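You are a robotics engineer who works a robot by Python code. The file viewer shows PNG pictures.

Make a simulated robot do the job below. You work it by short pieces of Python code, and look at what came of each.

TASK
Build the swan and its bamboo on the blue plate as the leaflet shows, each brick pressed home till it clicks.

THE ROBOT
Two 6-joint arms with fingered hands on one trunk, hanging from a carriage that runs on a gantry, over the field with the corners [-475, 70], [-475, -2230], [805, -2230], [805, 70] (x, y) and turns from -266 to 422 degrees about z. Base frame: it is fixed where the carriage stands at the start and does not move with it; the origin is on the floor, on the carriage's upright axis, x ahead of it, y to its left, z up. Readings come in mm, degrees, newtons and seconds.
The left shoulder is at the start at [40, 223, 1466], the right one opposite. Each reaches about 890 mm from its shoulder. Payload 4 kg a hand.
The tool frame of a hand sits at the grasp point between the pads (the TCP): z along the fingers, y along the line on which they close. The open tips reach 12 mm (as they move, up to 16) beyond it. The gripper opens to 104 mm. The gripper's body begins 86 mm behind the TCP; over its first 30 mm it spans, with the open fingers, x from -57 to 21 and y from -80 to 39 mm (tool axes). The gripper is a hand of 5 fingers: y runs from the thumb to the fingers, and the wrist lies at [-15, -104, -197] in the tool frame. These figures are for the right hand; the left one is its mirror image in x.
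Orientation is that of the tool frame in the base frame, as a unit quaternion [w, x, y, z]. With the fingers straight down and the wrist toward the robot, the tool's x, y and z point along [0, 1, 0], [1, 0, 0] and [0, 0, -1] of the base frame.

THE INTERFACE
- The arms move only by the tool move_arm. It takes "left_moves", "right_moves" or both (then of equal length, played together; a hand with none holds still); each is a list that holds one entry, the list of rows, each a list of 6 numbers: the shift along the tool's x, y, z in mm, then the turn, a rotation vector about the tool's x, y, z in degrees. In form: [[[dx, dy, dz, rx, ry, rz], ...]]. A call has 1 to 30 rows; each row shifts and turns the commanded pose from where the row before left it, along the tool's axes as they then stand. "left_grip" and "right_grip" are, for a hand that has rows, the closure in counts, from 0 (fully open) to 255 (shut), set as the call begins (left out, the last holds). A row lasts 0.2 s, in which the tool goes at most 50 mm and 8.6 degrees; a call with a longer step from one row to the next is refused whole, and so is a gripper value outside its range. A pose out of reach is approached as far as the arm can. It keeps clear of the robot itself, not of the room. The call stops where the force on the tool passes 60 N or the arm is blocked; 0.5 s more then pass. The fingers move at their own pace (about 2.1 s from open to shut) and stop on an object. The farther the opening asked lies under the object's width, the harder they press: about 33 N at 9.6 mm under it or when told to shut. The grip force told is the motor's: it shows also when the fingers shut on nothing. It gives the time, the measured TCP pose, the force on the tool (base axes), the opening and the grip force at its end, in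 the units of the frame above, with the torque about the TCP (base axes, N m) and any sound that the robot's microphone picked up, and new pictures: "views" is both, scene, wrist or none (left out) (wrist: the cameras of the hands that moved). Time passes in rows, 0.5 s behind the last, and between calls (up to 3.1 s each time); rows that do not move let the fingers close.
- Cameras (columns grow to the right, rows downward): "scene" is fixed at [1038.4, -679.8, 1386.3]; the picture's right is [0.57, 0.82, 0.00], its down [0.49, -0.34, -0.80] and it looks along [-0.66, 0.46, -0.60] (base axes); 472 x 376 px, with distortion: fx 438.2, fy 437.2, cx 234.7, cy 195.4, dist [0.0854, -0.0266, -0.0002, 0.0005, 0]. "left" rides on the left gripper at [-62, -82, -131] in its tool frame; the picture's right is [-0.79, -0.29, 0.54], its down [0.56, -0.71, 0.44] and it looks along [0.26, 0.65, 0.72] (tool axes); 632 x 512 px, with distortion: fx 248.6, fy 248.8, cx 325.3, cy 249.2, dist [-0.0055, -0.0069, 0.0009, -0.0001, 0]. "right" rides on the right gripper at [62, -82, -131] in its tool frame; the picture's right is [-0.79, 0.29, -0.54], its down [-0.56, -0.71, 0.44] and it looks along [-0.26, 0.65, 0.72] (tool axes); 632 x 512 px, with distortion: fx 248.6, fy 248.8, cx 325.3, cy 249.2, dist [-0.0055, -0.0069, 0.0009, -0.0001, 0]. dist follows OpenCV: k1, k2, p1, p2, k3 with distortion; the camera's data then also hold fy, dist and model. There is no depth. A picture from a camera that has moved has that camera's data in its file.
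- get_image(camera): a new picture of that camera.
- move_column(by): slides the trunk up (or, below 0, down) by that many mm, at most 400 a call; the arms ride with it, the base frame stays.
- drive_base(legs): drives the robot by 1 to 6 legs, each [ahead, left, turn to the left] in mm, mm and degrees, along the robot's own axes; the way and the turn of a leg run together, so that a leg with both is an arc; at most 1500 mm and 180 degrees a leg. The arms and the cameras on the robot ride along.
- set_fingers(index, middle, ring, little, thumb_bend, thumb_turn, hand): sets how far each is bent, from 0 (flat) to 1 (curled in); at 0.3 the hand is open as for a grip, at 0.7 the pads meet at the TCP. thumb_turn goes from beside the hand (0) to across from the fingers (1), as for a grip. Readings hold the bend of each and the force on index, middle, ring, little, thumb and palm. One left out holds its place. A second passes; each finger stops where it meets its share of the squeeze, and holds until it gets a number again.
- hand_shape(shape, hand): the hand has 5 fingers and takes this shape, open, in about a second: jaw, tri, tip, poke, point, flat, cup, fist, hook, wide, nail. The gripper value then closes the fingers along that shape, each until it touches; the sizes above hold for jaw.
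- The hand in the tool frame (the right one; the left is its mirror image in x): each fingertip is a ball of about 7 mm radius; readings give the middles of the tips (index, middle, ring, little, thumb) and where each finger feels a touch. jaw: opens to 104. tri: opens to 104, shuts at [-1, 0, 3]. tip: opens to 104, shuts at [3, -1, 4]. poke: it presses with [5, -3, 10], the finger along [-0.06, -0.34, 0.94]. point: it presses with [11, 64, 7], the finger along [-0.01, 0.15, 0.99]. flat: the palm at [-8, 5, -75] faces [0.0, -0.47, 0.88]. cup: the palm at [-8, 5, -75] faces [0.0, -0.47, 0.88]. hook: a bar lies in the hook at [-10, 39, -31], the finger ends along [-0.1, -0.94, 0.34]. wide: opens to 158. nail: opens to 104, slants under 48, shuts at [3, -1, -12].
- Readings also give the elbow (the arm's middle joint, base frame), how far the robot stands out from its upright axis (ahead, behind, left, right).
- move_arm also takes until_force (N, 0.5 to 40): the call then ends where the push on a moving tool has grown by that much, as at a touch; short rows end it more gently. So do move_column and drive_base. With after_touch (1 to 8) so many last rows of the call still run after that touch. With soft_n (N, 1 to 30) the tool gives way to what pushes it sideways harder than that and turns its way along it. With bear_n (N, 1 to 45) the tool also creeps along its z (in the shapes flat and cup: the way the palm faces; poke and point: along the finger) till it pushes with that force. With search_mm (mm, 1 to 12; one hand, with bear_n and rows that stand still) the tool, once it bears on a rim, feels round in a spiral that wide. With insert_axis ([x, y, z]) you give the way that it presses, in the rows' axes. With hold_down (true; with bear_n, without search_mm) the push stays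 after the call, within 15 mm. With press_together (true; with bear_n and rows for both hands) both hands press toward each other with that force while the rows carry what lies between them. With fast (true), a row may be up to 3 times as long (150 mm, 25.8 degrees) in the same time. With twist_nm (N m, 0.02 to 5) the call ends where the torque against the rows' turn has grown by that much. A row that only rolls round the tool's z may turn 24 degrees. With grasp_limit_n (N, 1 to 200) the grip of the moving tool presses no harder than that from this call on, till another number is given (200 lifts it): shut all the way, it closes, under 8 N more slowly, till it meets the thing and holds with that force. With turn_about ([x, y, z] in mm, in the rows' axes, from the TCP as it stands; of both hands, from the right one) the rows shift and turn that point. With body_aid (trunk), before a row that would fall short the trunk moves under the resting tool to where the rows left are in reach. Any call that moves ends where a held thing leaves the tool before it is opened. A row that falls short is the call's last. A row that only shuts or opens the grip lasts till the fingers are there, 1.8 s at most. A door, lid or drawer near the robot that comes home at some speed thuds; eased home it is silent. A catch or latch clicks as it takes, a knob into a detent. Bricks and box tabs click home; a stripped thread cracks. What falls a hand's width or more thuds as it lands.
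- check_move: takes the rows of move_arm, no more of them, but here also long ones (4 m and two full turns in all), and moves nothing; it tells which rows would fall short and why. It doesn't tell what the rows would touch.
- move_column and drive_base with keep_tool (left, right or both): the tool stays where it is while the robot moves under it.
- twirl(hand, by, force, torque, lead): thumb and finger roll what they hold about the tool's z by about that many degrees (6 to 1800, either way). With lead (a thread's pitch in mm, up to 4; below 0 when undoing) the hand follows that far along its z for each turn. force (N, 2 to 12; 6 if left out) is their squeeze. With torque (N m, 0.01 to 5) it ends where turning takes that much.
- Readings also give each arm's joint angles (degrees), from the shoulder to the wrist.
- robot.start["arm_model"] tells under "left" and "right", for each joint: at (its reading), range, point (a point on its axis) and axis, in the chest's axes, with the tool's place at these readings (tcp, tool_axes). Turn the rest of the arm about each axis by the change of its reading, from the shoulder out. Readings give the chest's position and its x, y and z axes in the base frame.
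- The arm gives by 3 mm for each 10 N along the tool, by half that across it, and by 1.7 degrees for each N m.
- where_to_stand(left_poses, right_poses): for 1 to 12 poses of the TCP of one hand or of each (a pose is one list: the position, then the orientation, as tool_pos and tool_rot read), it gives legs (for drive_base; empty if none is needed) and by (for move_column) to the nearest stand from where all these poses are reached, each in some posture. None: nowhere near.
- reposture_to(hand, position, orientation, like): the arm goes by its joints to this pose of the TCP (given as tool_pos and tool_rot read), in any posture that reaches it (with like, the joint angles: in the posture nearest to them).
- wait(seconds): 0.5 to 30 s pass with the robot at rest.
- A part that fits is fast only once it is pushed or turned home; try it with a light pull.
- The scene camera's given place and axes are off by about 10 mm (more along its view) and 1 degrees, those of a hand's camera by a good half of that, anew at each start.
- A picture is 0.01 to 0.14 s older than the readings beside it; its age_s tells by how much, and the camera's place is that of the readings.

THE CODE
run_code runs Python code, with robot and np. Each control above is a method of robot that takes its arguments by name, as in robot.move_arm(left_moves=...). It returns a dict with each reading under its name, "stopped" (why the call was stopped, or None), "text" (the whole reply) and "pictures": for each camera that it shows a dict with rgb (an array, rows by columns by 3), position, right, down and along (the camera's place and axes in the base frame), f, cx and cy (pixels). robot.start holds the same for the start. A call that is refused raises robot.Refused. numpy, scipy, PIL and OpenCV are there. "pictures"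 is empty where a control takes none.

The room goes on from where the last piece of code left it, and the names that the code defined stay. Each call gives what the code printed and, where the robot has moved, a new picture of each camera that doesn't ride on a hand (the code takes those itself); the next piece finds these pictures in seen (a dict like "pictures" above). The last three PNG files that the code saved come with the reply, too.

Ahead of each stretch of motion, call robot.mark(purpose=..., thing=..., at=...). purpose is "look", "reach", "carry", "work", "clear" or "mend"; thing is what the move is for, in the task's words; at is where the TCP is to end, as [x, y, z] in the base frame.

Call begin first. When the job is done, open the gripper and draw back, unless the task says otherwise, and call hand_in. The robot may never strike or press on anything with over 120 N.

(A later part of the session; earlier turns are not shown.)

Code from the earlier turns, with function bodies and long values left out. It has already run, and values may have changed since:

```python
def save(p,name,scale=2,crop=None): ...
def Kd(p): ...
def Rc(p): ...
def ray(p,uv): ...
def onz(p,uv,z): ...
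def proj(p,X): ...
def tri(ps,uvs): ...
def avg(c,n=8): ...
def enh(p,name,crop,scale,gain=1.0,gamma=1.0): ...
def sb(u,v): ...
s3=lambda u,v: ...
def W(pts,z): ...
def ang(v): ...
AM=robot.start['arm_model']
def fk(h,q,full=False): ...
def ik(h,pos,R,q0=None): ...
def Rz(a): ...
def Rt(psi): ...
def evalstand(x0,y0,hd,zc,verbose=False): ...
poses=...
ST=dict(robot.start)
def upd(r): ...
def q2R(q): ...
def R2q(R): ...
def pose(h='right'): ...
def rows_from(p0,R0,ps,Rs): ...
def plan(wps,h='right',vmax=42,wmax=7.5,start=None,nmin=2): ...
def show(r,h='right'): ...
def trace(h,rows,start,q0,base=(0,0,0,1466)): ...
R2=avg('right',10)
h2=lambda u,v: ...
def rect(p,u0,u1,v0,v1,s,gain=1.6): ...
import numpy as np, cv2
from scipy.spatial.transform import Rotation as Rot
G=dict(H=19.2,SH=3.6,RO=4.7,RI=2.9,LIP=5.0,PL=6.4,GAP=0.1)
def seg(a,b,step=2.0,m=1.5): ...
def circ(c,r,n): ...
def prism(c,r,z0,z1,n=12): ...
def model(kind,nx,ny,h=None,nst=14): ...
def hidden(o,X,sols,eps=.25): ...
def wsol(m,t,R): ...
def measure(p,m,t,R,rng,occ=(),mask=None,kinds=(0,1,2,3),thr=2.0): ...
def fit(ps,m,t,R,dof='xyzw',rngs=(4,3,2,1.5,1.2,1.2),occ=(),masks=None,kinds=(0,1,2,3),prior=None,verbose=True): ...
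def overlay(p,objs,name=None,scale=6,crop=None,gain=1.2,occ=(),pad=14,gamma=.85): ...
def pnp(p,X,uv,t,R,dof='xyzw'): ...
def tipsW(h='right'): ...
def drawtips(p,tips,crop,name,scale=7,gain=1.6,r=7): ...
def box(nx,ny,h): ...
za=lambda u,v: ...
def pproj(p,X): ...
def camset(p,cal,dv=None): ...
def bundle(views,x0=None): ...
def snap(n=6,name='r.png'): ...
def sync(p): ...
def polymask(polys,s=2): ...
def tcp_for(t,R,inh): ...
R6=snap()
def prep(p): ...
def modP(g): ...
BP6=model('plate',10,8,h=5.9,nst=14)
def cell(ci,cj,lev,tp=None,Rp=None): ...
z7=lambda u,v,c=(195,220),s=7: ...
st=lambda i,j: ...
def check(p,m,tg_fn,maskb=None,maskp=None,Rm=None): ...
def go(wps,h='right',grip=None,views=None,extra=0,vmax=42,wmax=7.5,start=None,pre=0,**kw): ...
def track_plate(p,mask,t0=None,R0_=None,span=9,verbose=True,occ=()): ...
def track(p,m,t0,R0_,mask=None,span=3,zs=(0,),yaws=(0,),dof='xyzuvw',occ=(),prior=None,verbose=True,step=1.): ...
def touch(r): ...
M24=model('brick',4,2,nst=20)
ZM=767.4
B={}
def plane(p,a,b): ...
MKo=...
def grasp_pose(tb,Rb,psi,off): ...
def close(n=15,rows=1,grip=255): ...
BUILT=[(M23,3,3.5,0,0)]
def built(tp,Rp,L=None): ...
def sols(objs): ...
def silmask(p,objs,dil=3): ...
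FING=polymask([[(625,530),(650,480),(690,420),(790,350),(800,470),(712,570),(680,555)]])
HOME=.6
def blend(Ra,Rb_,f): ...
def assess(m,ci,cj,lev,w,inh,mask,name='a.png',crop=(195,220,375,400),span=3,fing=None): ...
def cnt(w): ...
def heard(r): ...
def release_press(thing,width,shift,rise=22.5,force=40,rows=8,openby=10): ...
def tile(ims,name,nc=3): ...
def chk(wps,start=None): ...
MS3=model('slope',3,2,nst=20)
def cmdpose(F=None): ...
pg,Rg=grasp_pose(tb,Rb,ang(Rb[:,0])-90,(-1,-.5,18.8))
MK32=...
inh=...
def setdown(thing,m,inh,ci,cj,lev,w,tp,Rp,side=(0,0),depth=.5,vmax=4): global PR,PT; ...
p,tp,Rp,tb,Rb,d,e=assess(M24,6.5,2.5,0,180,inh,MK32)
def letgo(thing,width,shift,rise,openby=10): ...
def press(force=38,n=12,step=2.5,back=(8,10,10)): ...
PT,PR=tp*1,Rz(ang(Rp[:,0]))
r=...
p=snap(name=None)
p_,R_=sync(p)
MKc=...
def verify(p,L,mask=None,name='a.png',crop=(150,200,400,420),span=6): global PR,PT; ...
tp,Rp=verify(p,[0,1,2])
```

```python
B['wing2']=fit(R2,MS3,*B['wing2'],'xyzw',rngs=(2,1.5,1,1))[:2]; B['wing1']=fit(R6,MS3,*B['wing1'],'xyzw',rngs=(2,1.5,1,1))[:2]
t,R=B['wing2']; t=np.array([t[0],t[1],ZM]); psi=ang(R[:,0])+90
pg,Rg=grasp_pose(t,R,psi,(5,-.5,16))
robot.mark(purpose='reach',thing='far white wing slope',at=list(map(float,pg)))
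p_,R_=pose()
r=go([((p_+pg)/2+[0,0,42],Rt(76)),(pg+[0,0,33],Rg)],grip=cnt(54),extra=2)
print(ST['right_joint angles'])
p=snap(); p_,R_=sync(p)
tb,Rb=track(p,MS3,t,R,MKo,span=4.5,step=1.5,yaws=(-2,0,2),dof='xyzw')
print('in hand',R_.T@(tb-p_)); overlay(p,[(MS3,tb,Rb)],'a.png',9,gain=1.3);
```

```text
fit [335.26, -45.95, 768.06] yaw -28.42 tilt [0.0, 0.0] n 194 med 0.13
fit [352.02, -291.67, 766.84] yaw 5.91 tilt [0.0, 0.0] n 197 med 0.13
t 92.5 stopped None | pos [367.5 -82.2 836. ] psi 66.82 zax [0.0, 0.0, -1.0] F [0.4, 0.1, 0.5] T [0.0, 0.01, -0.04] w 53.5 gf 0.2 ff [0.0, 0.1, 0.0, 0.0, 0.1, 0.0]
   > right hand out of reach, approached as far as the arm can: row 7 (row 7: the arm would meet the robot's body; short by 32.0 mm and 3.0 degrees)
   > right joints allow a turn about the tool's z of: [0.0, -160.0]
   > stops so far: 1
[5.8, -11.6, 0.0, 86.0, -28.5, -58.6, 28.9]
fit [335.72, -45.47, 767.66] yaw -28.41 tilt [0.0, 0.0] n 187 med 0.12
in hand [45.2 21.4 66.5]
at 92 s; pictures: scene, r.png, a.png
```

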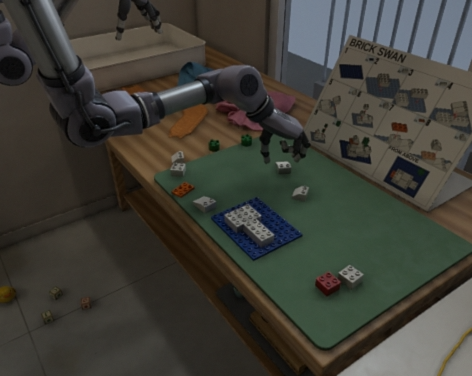

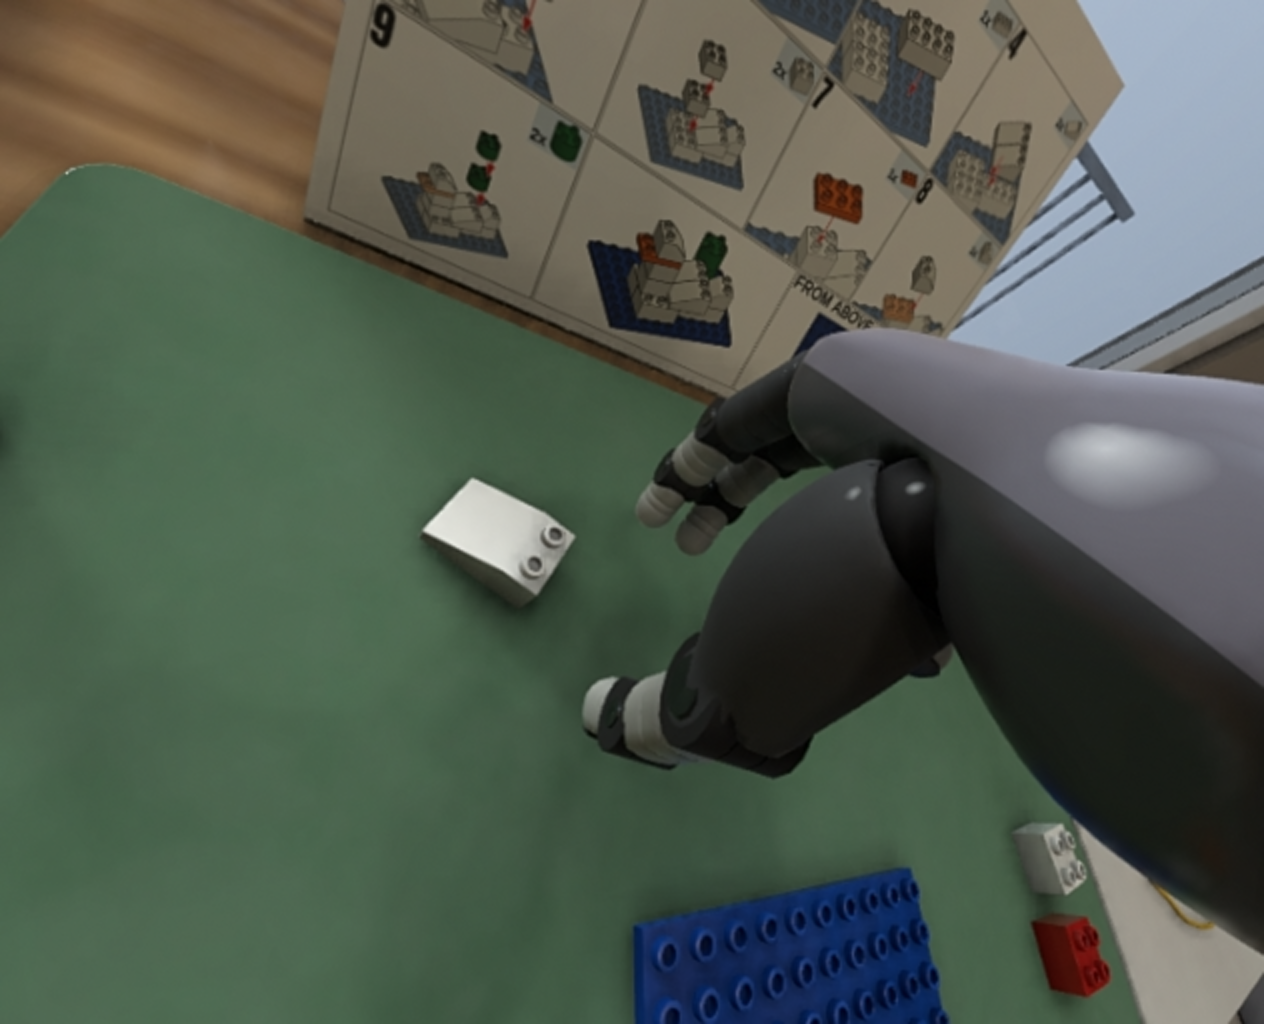

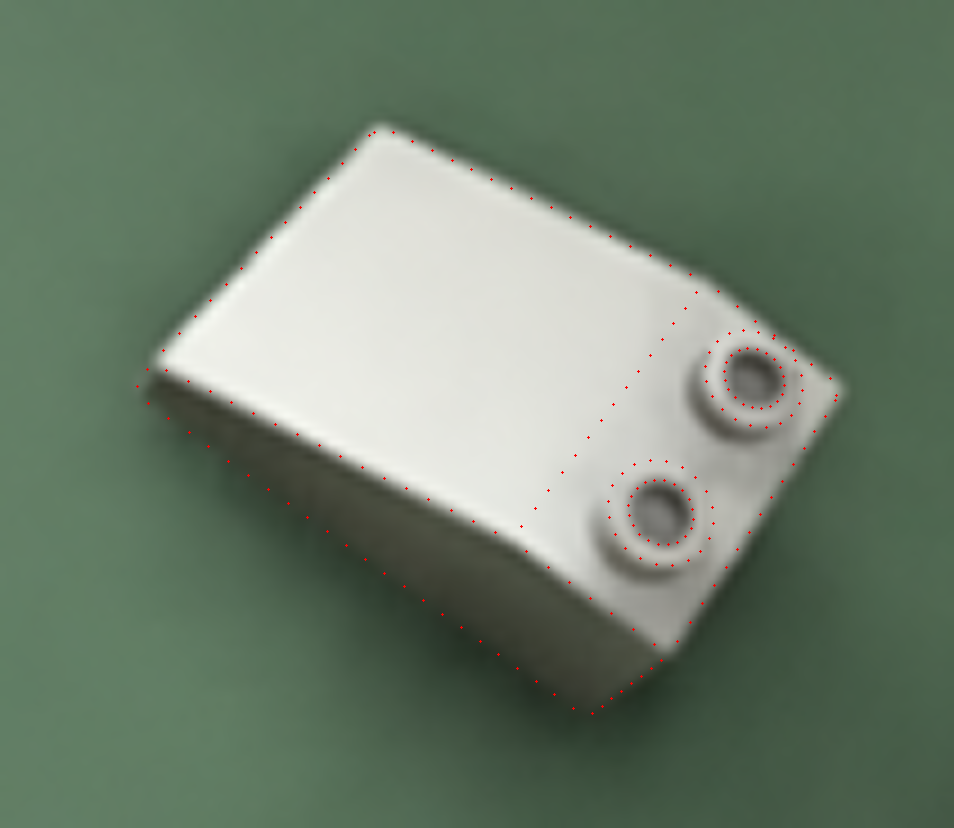

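```python
AM['right']['range'][1][0]=-11.
g1=[(340,-48,783,62),(340,-48,820,62),(352,-240,783,96),(352,-265,830,96),(450,-88,784,125),(700,-190,786,5),(490,-264,805,90),(490,-264,860,90),(440,-264,870,90),(530,-264,830,90)]
g2=[(196,-275,786,48),(196,-275,830,48),(272,-305,778,18),(272,-305,820,18),(137,-245,783,156),(137,-245,820,156),(150,-134,783,110),(150,-134,820,110),(180,-48,786,110),(440,-264,880,90),(440,-264,830,90),(527,-192,795,90),(527,-192,860,90)]
def best(ps,xs,ys,zs,hds=(90,)):
    global poses; poses=ps
    res=sorted([(round(evalstand(x,y,h,z),1),x,y,h,z) for x in xs for y in ys for z in zs for h in hds],reverse=True); print(res[:5]); return res[0]
b=best(g1+g2,[-60,-30,0],[-640,-600,-560],[1367,1320]); evalstand(*b[1:],verbose=True)
b=best(g1,[0,30,60,90],[-640,-600,-560],[1367]); evalstand(*b[1:],verbose=True)
b=best(g2,[-150,-110,-70,-30],[-640,-600,-560],[1367]); evalstand(*b[1:],verbose=True)
```

```text
[(np.float64(-24.5), -60, -600, 90, 1367), (np.float64(-27.4), -60, -560, 90, 1367), (np.float64(-27.4), -60, -640, 90, 1320), (np.float64(-31.1), -60, -600, 90, 1320), (np.float64(-37.5), -60, -560, 90, 1320)]
(340, -48, 783, 62) [ 14.9   9.3   0.   64.  -10.5 -46.4  33.3] 0.0 20
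(340, -48, 820, 62) [ 13.6  10.2   0.   72.9  -8.5 -53.9  31.5] 0.0 21
(352, -240, 783, 96) [-21.6  28.5   0.  100.2  28.  -40.4  -1.6] 0.0 29
(352, -265, 830, 96) [-30.5  36.6   0.  111.4  25.4 -40.7  10.4] 0.0 18
(450, -88, 784, 125) [ 29.3  31.8   0.   38.8  65.8 -59.8 -75.4] 0.0 22
(700, -190, 786, 5) [ 34.2  34.8   0.    9.1 -11.5 -31.8  76.8] 15.2 -23
(490, -264, 805, 90) [-28.2  50.1   0.   91.8  47.2 -26.    3.2] 0.0 37
(490, -264, 860, 90) [-40.1  63.7   0.  100.1  36.7 -19.5  28. ] 0.0 26
(440, -264, 870, 90) [-41.1  60.5   0.  107.8  24.4 -25.7  37.7] 0.0 21
(530, -264, 830, 90) [-31.1  58.9   0.   90.2  58.4 -22.1   0.5] 0.0 35
(196, -275, 786, 48) [-22.9 -11.    0.  102.  -36.  -51.6  50.4] 16.4 -16
(196, -275, 830, 48) [-23.3 -11.    0.  111.9 -30.2 -59.5  43. ] 24.5 -24
(272, -305, 778, 18) [-20.9  -6.1   0.   97.9 -43.6 -68.4  82.8] 0.0 5
(272, -305, 820, 18) [-21.6  -7.3   0.  106.5 -42.9 -73.8  76.9] 0.0 4
(137, -245, 783, 156) [ -9.6   4.5   0.  103.6  38.2 -78.5 -67.2] 0.0 15
(137, -245, 820, 156) [-10.2   5.1   0.  110.7  38.1 -83.5 -63. ] 0.0 16
(150, -134, 783, 110) [ -1.1  -3.7   0.   91.6  10.7 -56.1 -24.5] 0.0 7
(150, -134, 820, 110) [ -1.4  -4.2   0.   98.7   9.6 -62.7 -23.2] 0.0 7
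(180, -48, 786, 110) [ 13.9   0.8   0.   74.1  15.7 -53.7 -25.4] 0.0 12
(440, -264, 880, 90) [-44.3  64.6   0.  108.5  20.  -23.5  45.9] 0.0 21
(440, -264, 830, 90) [-32.9  49.3   0.  102.4  31.7 -29.6  19.2] 0.0 27
(527, -192, 795, 90) [ -6.4  44.2   0.   73.9  58.5 -36.4 -19. ] 0.0 55
(527, -192, 860, 90) [-14.9  54.2   0.   87.1  57.4 -36.4  -4. ] 0.0 42
[(np.float64(13.2), 0, -600, 90, 1367), (np.float64(10.2), 30, -640, 90, 1367), (np.float64(10.0), 30, -600, 90, 1367), (np.float64(9.8), 0, -560, 90, 1367), (np.float64(8.2), 30, -560, 90, 1367)]
(340, -48, 783, 62) [ 13.7   2.6   0.   66.4 -18.8 -48.3  36.7] 0.0 14
(340, -48, 820, 62) [ 12.7   2.8   0.   75.  -16.8 -55.6  33.7] 0.0 14
(352, -240, 783, 96) [-21.   18.1   0.  104.1  18.3 -45.5  -2.2] 0.0 25
(352, -265, 830, 96) [-28.   23.2   0.  115.8  17.3 -49.1   5.1] 0.0 13
(450, -88, 784, 125) [ 18.4  28.1   0.   59.3  59.  -59.1 -60.5] 0.0 39
(700, -190, 786, 5) [ 19.1  32.3   0.   37.7  -7.1 -50.2  80.1] 0.0 21
(490, -264, 805, 90) [-29.2  43.    0.   99.3  32.  -31.2  12.3] 0.0 30
(490, -264, 860, 90) [-38.1  55.5   0.  108.   25.9 -29.1  31.5] 0.0 21
(440, -264, 870, 90) [-36.2  48.2   0.  115.3  20.3 -38.5  30.8] 0.0 14
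(530, -264, 830, 90) [-33.1  53.1   0.   98.7  38.4 -26.   16. ] 0.0 30
[(np.float64(12.9), -150, -600, 90, 1367), (np.float64(4.5), -110, -640, 90, 1367), (np.float64(3.9), -110, -600, 90, 1367), (np.float64(0.2), -150, -640, 90, 1367), (np.float64(-1.7), -150, -560, 90, 1367)]
(196, -275, 786, 48) [-23.1   1.9   0.  102.5 -28.2 -54.4  54.7] 0.0 13
(196, -275, 830, 48) [-23.9   2.    0.  111.7 -25.8 -61.8  50.3] 0.0 13
(272, -305, 778, 18) [-21.3   9.6   0.   97.7 -28.9 -69.1  85.1] 0.0 21
(272, -305, 820, 18) [-22.6  11.    0.  106.6 -26.6 -76.   81.9] 0.0 22
(137, -245, 783, 156) [ -9.9  20.9   0.  100.3  54.3 -73.5 -67.5] 0.0 29
(137, -245, 820, 156) [-11.3  23.9   0.  107.5  55.6 -75.9 -61.7] 0.0 21
(150, -134, 783, 110) [ -1.   10.3   0.   90.6  24.7 -55.1 -24.5] 0.0 21
(150, -134, 820, 110) [ -1.8  11.4   0.   97.8  24.1 -60.9 -21.1] 0.0 22
(180, -48, 786, 110) [ 15.4  11.8   0.   70.7  29.1 -53.3 -30.3] 0.0 23
(440, -264, 880, 90) [-48.3  75.    0.   95.2  35.   -7.9  40.2] 0.0 18
(440, -264, 830, 90) [-31.1  58.9   0.   90.2  58.4 -22.1   0.5] 0.0 35
(527, -192, 795, 90) [ 12.6  46.9   0.   43.4  79.2 -42.6 -51.6] 0.0 26
(527, -192, 860, 90) [ -1.3  55.8   0.   64.7  78.2 -41.5 -32.1] 0.0 48
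at 92 s; pictures: none, as the robot has not moved
```

```python
robot.mark(purpose='reach',thing='far white wing slope',at=list(map(float,pg)))
r=upd(robot.drive_base(legs=[[0,137,0]],keep_tool='right')); show(r); print(ST['robot x, y, heading'],ST['right_joint angles'],ST['chest position'])
import re
def cmd_from_check():
    r=robot.check_move(right_moves=[[[0]*6]]); l=[x for x in r['text'].split('\n') if 'fingertips at the last' in x][0]
    T=np.array(eval(l.split(':',1)[1])); p,R=pose(); return (T-np.array(ST['right_fingertips'])@R.T).mean(0)
print('commanded ~',cmd_from_check(),'measured',pose()[0])
p=snap(name=None); p_,R_=sync(p)
tb,Rb=track(p,MS3,tb,Rb,MKo,span=4.5,step=1.5,yaws=(-1,0,1),dof='xyzw'); print(p_)
```

```text
t 95.6 stopped None | pos [369.7 -82.1 835.1] psi 66.82 zax [0.0, 0.0, -1.0] F [-0.9, -0.5, -0.5] T [0.01, -0.02, 0.0] w 53.5 gf 0.0 ff [0.0, 0.0, 0.1, 0.0, 0.0, 0.0]
   > stops so far: 1
[3.0, -598.7, 90.3] [5.9, 8.5, 0.0, 86.6, -7.5, -58.8, 27.1] [3.3, -599.9, 1366.8]
commanded ~ [369.8 -82.4 835.1] measured [369.7 -82.1 835.1]
fit [335.71, -46.75, 767.6] yaw -28.29 tilt [0.0, 0.0] n 195 med 0.12
[370.2 -84.3 833.7]
at 96 s; pictures: scene
```

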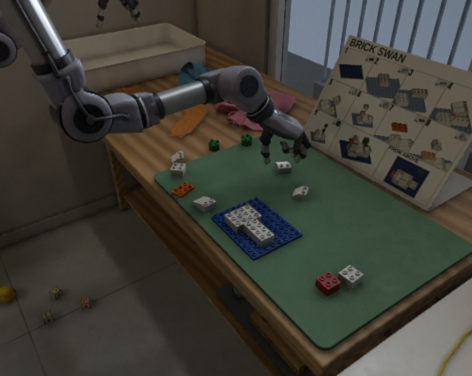

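```python
pg,Rg=grasp_pose(tb,Rb,ang(Rb[:,0])+90,(5,-.5,16.5))
r=go([(pg+[3,-3,30],Rg),(pg+[0,0,14],Rg),(pg,Rg)],vmax=18)
r=close(12)
p=snap(name=None); p_,R_=sync(p)
tb,Rb=track(p,MS3,tb,Rb,MK32,span=2,zs=(0,1))
inh=(R_.T@(tb-p_),R_.T@Rb); print('in hand',inh[0]); im1=overlay(p,[(MS3,tb,Rb)],scale=7,gain=1.3)
if ST['right_grip_force']>6 and 22<ST['right_width']<34:
    t1,R1w=B['wing1']; t1=np.array([t1[0],t1[1],ZM])
    ph,Rh=tcp_for(t1+R1w@[0,60,9],R1w,inh); Rh=Rt(ang(Rh[:,1]))
    robot.mark(purpose='carry',thing='far white wing slope, to pair it with the near one',at=list(map(float,ph-[0,3,9])))
    r=go([(p_+[0,-10,24],Rt(64)),((p_+ph)/2+[0,0,34],Rt(82)),(ph+[0,10,14],Rh),(ph,Rh)],extra=2,vmax=38)
    p=snap(); p_,R_=sync(p)
    tb,Rb=track(p,MS3,p_+R_@inh[0],R_@inh[1],MK32,span=2,zs=(-1,0,1)); inh=(R_.T@(tb-p_),R_.T@Rb); print('in hand',inh[0])
    t1,R1w=track(p,MS3,t1,R1w,MK32,span=4.5,step=1.5,yaws=(-2,0,2),dof='xyzw')
    print('held rel near wing',R1w.T@(tb-t1),Rot.from_matrix(R1w.T@Rb).as_rotvec(degrees=True))
    tile([im1,overlay(p,[(MS3,tb,Rb),(MS3,t1,R1w)],scale=5,gain=1.3)],'a.png',2)
```

```text
t 97.0 stopped None | pos [339.4 -47.2 785.3] psi 61.87 zax [0.001, -0.004, -1.0] F [-0.7, 0.5, 0.5] T [-0.03, 0.04, 0.01] w 53.5 gf 0.0 ff [0.0, 0.0, 0.0, 0.1, 0.1, 0.0]
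   > right joints allow a turn about the tool's z of: [80.0, -100.0]
   > stops so far: 1
t 98.9 stopped None | pos [339.6 -47.2 785.6] psi 61.87 zax [0.001, -0.002, -1.0] F [0.1, 0.9, -0.1] T [0.02, 0.01, 0.01] w 26.3 gf 12.1 ff [5.8, 5.2, 0.1, 0.1, 11.0, 0.1]
   > right joints allow a turn about the tool's z of: [80.0, -100.0]
   > stops so far: 1
   tips [[6.8, 19.3, 4.3], [-9.6, 18.9, 4.1], [-26.2, -6.6, -60.0], [-41.4, -10.2, -64.8], [-0.2, -22.8, 3.8]] touch [[6.3, 15.1, 4.0], [-9.7, 13.8, 4.4], None, None, [0.0, -17.3, 2.5]] meanF [0.1, 0.12, 0.03]
fit [336.3, -44.96, 768.23] yaw -29.05 tilt [0.1, 0.5] n 118 med 0.12
in hand [ 5.1 -0.2 16.6]
t 101.1 stopped None | pos [ 349.1 -230.7  794. ] psi 96.65 zax [0.002, -0.004, -1.0] F [0.1, -0.8, -0.2] T [-0.01, 0.01, 0.02] w 26.0 gf 13.0 ff [5.8, 5.4, 0.1, 0.0, 11.0, 0.0]
   > right joints allow a turn about the tool's z of: [150.0, -120.0]
   > stops so far: 1
fit [346.06, -230.79, 776.35] yaw 5.75 tilt [-0.2, 0.6] n 119 med 0.13
in hand [ 4.9 -0.2 17. ]
fit [352.01, -289.5, 767.86] yaw 5.83 tilt [0.0, 0.0] n 194 med 0.13
held rel near wing [ 0.  59.   8.5] [-0.6 -0.1 -0.1]
at 101 s; pictures: scene, r.png, a.png
```

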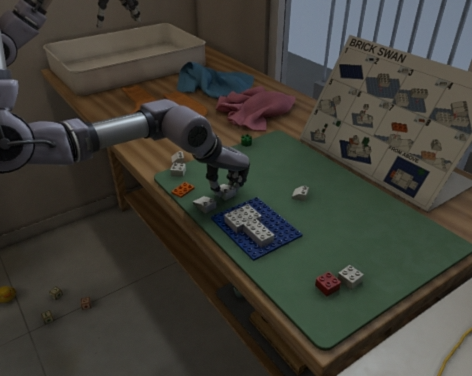

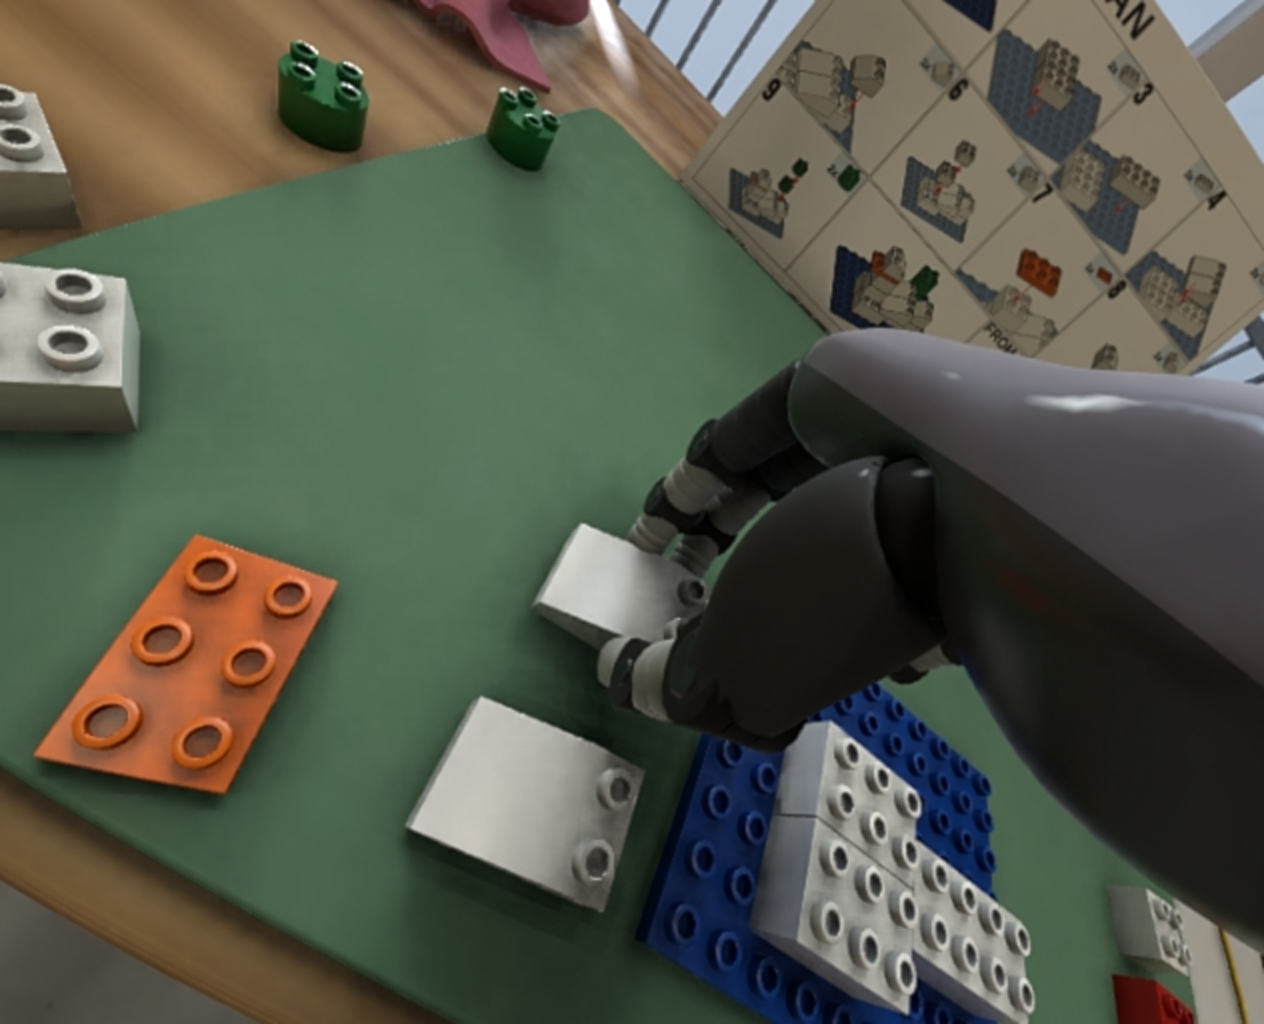

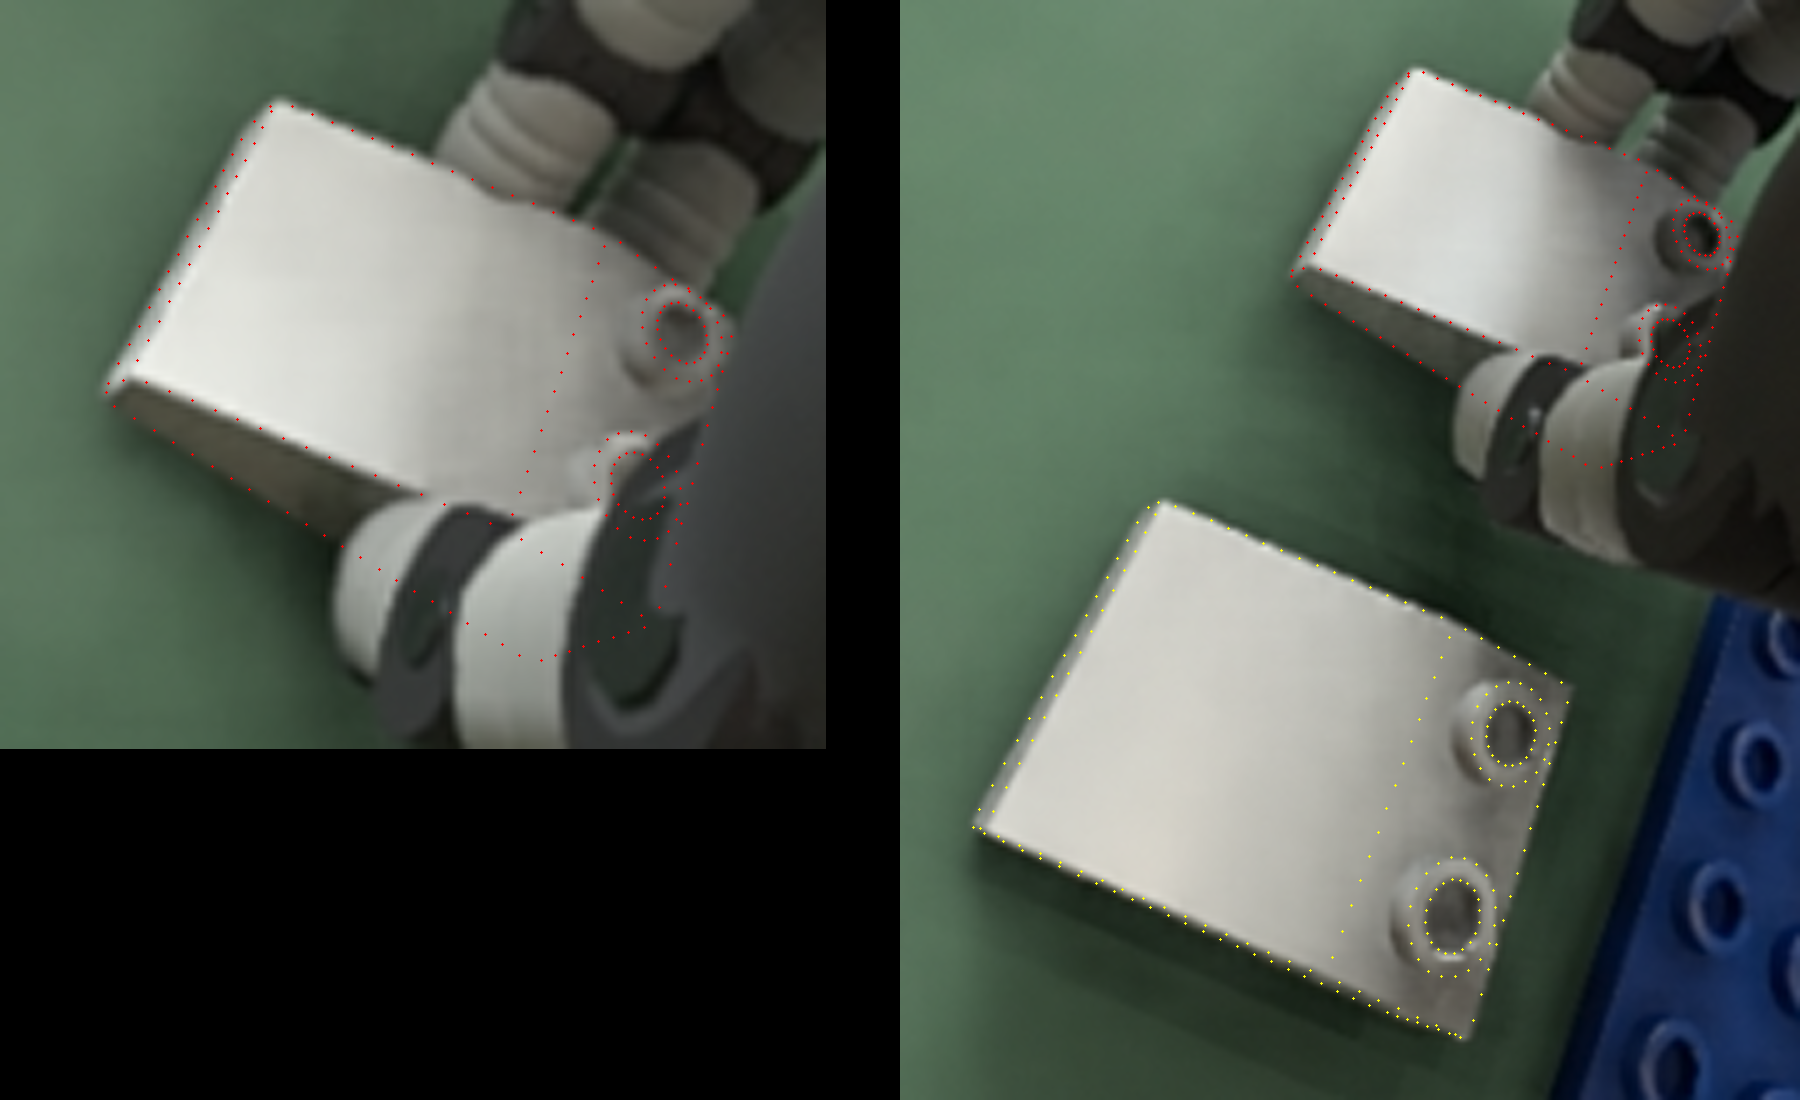

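```python
ph,Rh=tcp_for(t1+R1w@[0,57,-.5],R1w,inh); Rh=blend(R_,Rh,.5)
r=go([(ph,Rh)],vmax=4)
robot.mark(purpose='reach',thing='both white wing slopes',at=list(map(float,ph+R1w@[0,-29,0])))
r=upd(robot.move_arm(right_moves=[[[0]*6,[0]*6,[0,0,-6,0,0,0],[0,0,-12,0,0,0]]],right_grip=cnt(37))); show(r)
r=upd(robot.move_arm(right_moves=[[[0,0,-7,0,0,0],[0,-3,-3,0,0,0],[0,-8,0,0,0,0],[0,-9,0,0,0,0],[0,-6,0,0,0,0],[0,-2,0,0,0,0],[0]*6]],right_grip=0)); show(r); touch(r)
p=snap(); p_,R_=sync(p)
MKf=polymask([[(540,800),(560,760),(650,690),(690,625),(715,570),(745,525),(800,470),(785,380),(830,325),(1264,370),(1264,960),(950,690),(790,780),(660,830),(570,860)],[(645,460),(680,420),(720,390),(790,350),(800,470),(710,515),(660,490)]])
t1,R1w=track(p,MS3,t1,R1w,MKf,span=3,yaws=(-1,0,1),dof='xyzw')
t2,R2w=track(p,MS3,t1+R1w@[0,57,0],R1w,MKf,span=3,yaws=(-2,0,2),dof='xyw')
print('rel',R1w.T@(t2-t1),'in hand',R_.T@(t1-p_),R_.T@(t2-p_))
overlay(p,[(MS3,t2,R2w),(MS3,t1,R1w)],'a.png',6,gain=1.3);
```

```text
t 102.0 stopped None | pos [ 349.5 -233.4  785.9] psi 96.65 zax [-0.001, 0.01, -1.0] F [-0.3, 0.0, 3.3] T [0.01, 0.03, -0.03] w 26.1 gf 11.9 ff [5.8, 5.5, 0.1, 0.0, 11.6, 0.0]
   > right joints allow a turn about the tool's z of: [160.0, -130.0]
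   > stops so far: 1
t 104.0 stopped None | pos [ 351.3 -233.1  802.7] psi 96.65 zax [0.001, 0.01, -1.0] F [-0.1, -0.6, -0.6] T [0.01, 0.0, -0.02] w 37.1 gf 0.0 ff [0.0, 0.1, 0.1, 0.0, 0.0, 0.0]
   > right joints allow a turn about the tool's z of: [150.0, -120.0]
   > stops so far: 1
t 105.5 stopped None | pos [ 353.5 -260.3  812.2] psi 96.65 zax [0.001, 0.01, -1.0] F [0.4, 0.4, 0.8] T [0.02, 0.02, -0.01] w 98.3 gf 0.1 ff [0.0, 0.0, 0.0, 0.0, 0.1, 0.0]
   > right joints allow a turn about the tool's z of: [140.0, -120.0]
   > stops so far: 1
   tips [[10.5, 57.8, 3.2], [-9.9, 58.7, 4.2], [-26.0, -7.6, -54.9], [-42.0, -9.9, -62.0], [-0.1, -59.0, 1.7]] touch None meanF None
fit [351.57, -290.26, 766.92] yaw 6.08 tilt [0.0, 0.0] n 139 med 0.12
fit [345.82, -233.55, 766.92] yaw 5.76 tilt [0.0, 0.0] n 190 med 0.12
rel [ 0.3 57.   0. ] in hand [  7.1 -29.5  43.8] [ 6.4 27.5 44.4]
at 106 s; pictures: scene, r.png, a.png
```

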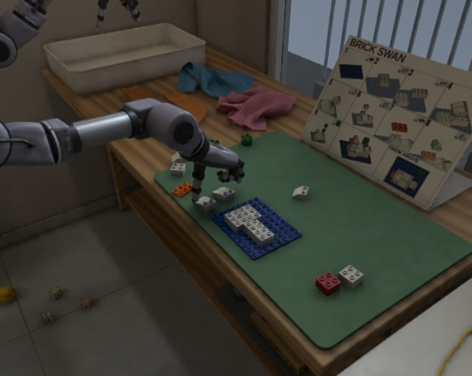

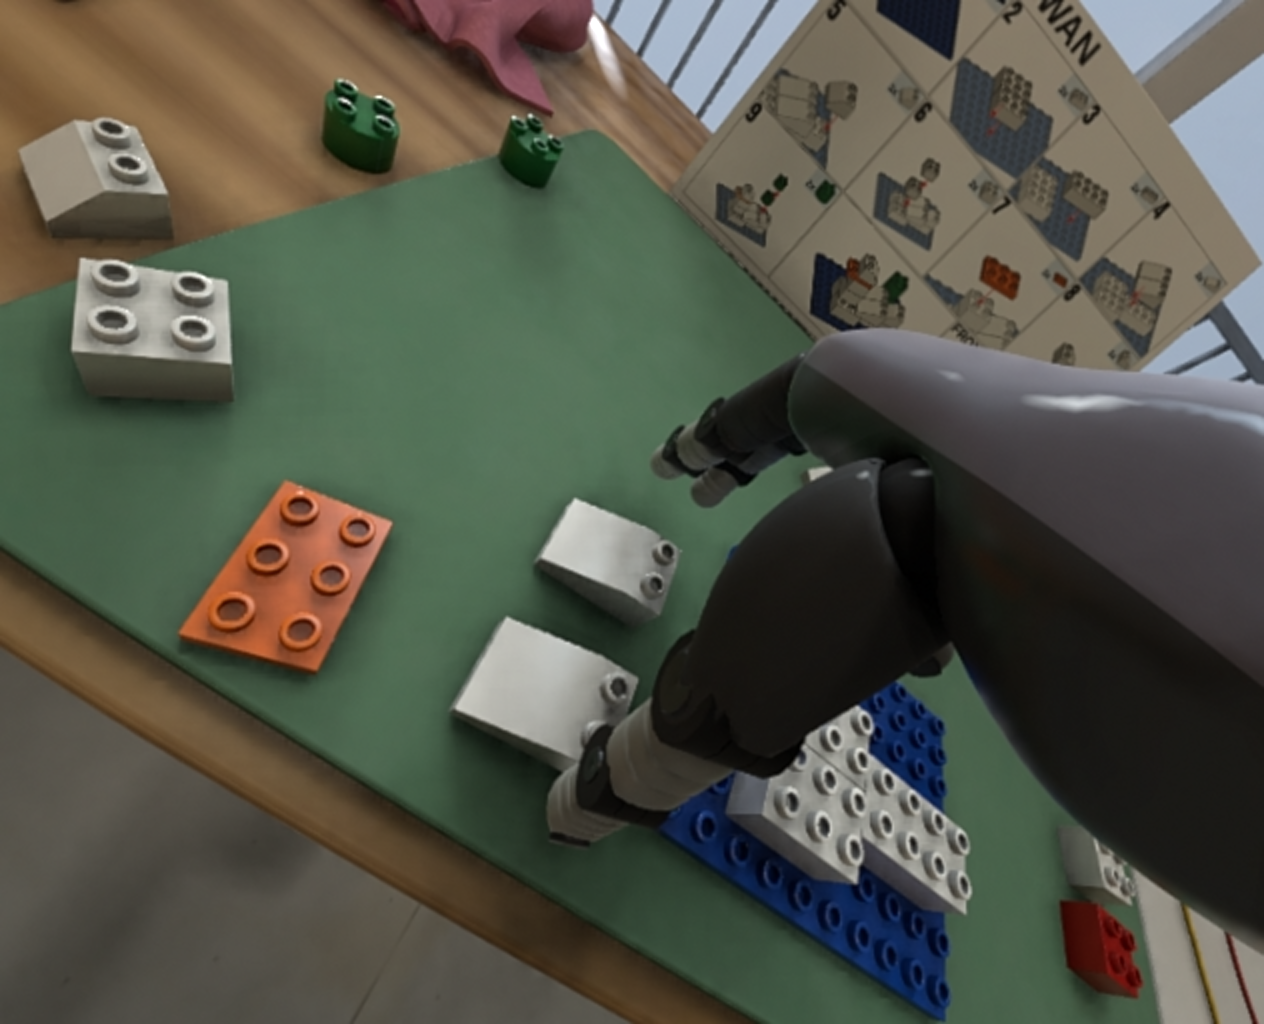

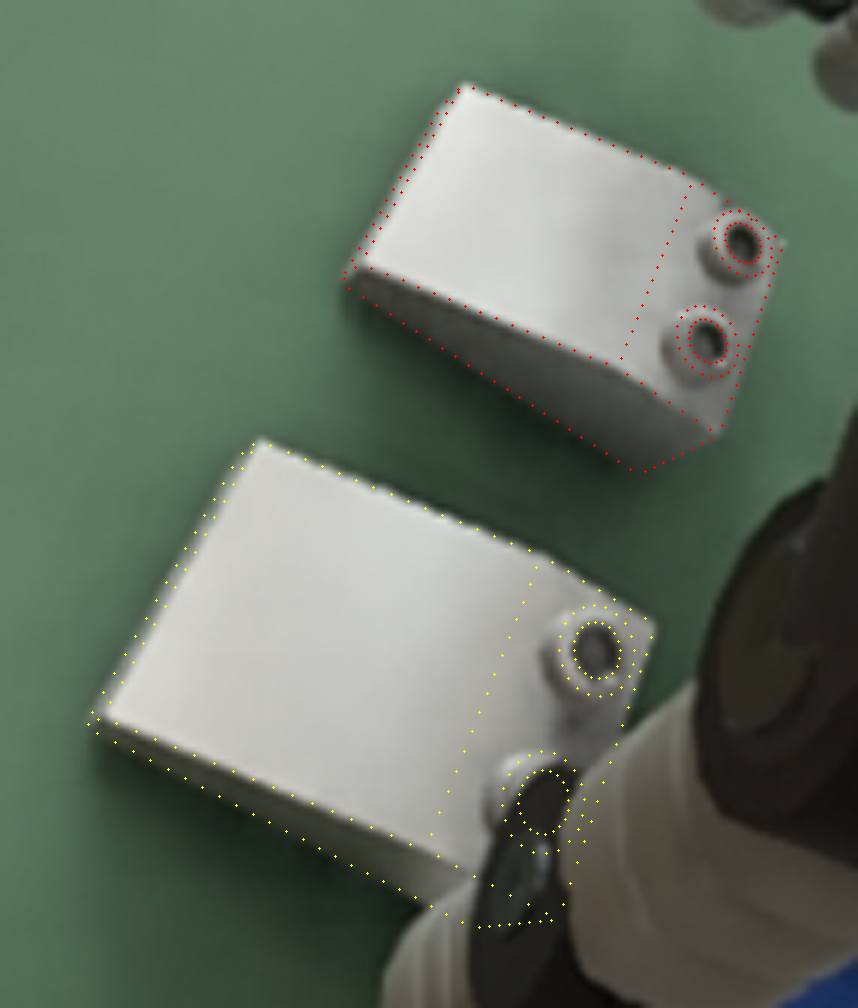

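```python
tm=(t1+t2)/2; psi=ang(R1w[:,0])+90
pg,Rg=grasp_pose(tm,R1w,psi,(5,-.3,16.5))
r=go([(pg+[0,0,14],Rg),(pg,Rg)],vmax=12,until_force=None) if False else go([(pg+[0,0,14],Rg),(pg,Rg)],vmax=12)
robot.mark(purpose='work',thing='both white wing slopes, pushed together',at=list(map(float,pg+Rg@[0,-12.5,0])))
r=upd(robot.move_arm(right_moves=[[[0,-5,0,0,0,0],[0,-5,0,0,0,0],[0,-2.5,0,0,0,0],[0]*6,[0]*6]],right_grip=cnt(70))); show(r); touch(r)
p=snap(name=None); p_,R_=sync(p)
MK64=polymask([[(560,730),(585,685),(640,675),(675,640),(692,622),(712,570),(745,525),(800,470),(785,380),(830,325),(1264,370),(1264,960),(950,690),(790,780),(660,800),(570,780)]])
t1,R1w=track(p,MS3,t1,R1w,MK64,span=3,yaws=(-1,0,1),dof='xyzw')
t2,R2w=track(p,MS3,t1+R1w@[0,37,0],R1w,MK64,span=4,yaws=(-2,0,2),dof='xyw',occ=wsol(MS3,t1,R1w))
print('rel',R1w.T@(t2-t1),'in hand',R_.T@(t1-p_),R_.T@(t2-p_))
overlay(p,[(MS3,t2,R2w),(MS3,t1,R1w)],'a.png',8,gain=1.3);
```

```text
t 106.5 stopped None | pos [ 351.4 -261.4  784. ] psi 96.07 zax [0.002, 0.0, -1.0] F [0.4, 0.0, 0.7] T [0.01, 0.0, -0.03] w 98.5 gf 0.2 ff [0.0, 0.0, 0.1, 0.0, 0.0, 0.0]
   > right joints allow a turn about the tool's z of: [150.0, -130.0]
   > stops so far: 1
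t 108.0 stopped None | pos [ 354.1 -274.4  783.9] psi 96.07 zax [0.002, 0.0, -1.0] F [-0.1, 0.6, -0.4] T [0.01, -0.03, 0.02] w 66.7 gf 0.1 ff [0.0, 0.0, 0.0, 0.0, 0.0, 0.0]
   > right joints allow a turn about the tool's z of: [150.0, -130.0]
   > stops so far: 1
   tips [[8.9, 40.9, 3.9], [-10.4, 40.8, 4.4], [-25.2, -7.3, -56.3], [-42.0, -9.9, -62.0], [-0.1, -38.9, 2.9]] touch None meanF [0.01, -0.12, -0.42]
fit [350.22, -287.93, 766.46] yaw 7.50 tilt [0.0, 0.0] n 117 med 0.13
fit [349.36, -255.54, 766.46] yaw 7.07 tilt [0.0, 0.0] n 137 med 0.24
rel [ 3.4 32.2  0. ] in hand [  5.9 -12.5  16.4] [ 3.3 19.8 16.3]
at 108 s; pictures: scene, a.png
```

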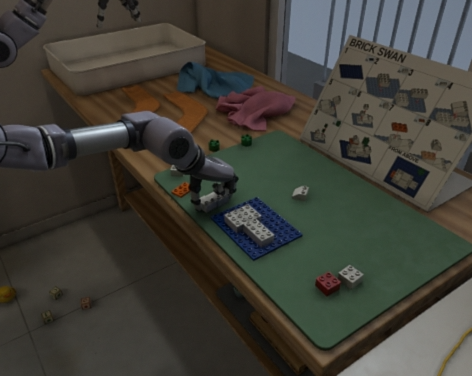

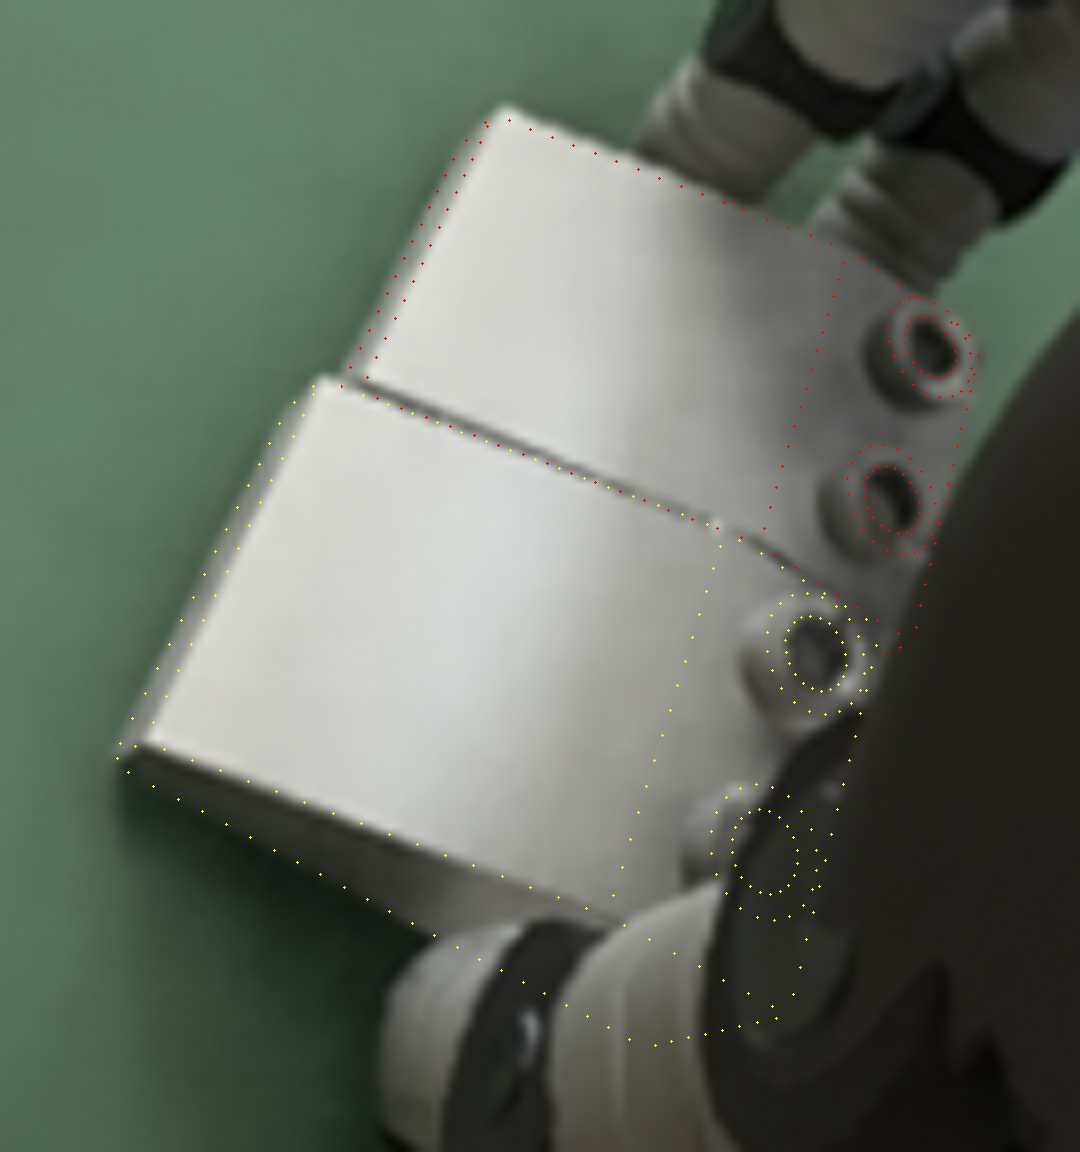

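```python
Rg=Rt(ang(R2w[:,0])+90)
TH=np.array([0,-45.,2.5])   # thumb centre in the tool frame at this opening
def thumb_at(dist,h=17): return t2+R2w@[23.8+dist,0,h]-Rg@TH
robot.mark(purpose='mend',thing='far white wing slope, nudged level with the near one',at=list(map(float,thumb_at(6))))
a=thumb_at(14)
r=go([(p_+[0,0,12],Rg),(p_+(a-p_)*[.15,.15,0]+[0,0,26],Rg),(np.r_[a[:2],p_[2]+25],Rg),(a,Rg)],grip=cnt(81),vmax=22,pre=1,extra=1); touch(r)
p=snap(name=None); p_,R_=sync(p)
def pairfit(p,mask,g=32.3,span=2):
    global t1,R1w,t2,R2w
    t1,R1w=track(p,MS3,t1,R1w,mask,span=span,yaws=(-1,0,1),zs=(-1,0,1),dof='xyzw',occ=wsol(MS3,t2,R2w))
    t2,R2w=track(p,MS3,np.r_[t2[:2],t1[2]],R2w,mask,span=span+1,yaws=(-2,0,2),dof='xyw',occ=wsol(MS3,t1,R1w))
    p_,R_=p['tcp']; Rm=Rz((ang(R1w[:,0])+ang(R2w[:,0]))/2)
    print('rel',np.round(Rm.T@(t2-t1),2).tolist(),'in hand',R_.T@(t1-p_),R_.T@(t2-p_))
    overlay(p,[(MS3,t2,R2w),(MS3,t1,R1w)],'a.png',6,gain=1.3,pad=30); return Rm.T@(t2-t1)
MK78=polymask([[(555,760),(580,700),(640,680),(675,640),(692,622),(712,570),(745,525),(800,470),(785,380),(830,325),(1264,370),(1264,960),(950,690),(790,780),(660,815),(560,810)]])
rel=pairfit(p,MK78)
```

```text
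t 110.7 stopped None | pos [ 381.  -206.3  787.3] psi 97.11 zax [0.002, -0.002, -1.0] F [-0.4, -1.2, -0.4] T [0.03, 0.02, 0.01] w 79.2 gf 0.1 ff [0.0, 0.0, 0.0, 0.0, 0.1, 0.0]
   > right joints allow a turn about the tool's z of: [170.0, -140.0]
   > stops so far: 1
   tips [[10.0, 46.4, 3.3], [-9.9, 48.7, 4.1], [-26.5, -6.7, -54.4], [-42.0, -9.9, -62.0], [-0.2, -48.0, 3.0]] touch None meanF None
fit [351.07, -287.03, 767.61] yaw 7.45 tilt [0.0, 0.0] n 179 med 0.14
fit [350.04, -254.54, 767.61] yaw 5.43 tilt [0.0, 0.0] n 185 med 0.13
rel [2.62, 32.39, 0.0] in hand [ 39.9 -77.6  18.4] [ 36.9 -45.2  18.4]
at 111 s; pictures: scene, a.png
```

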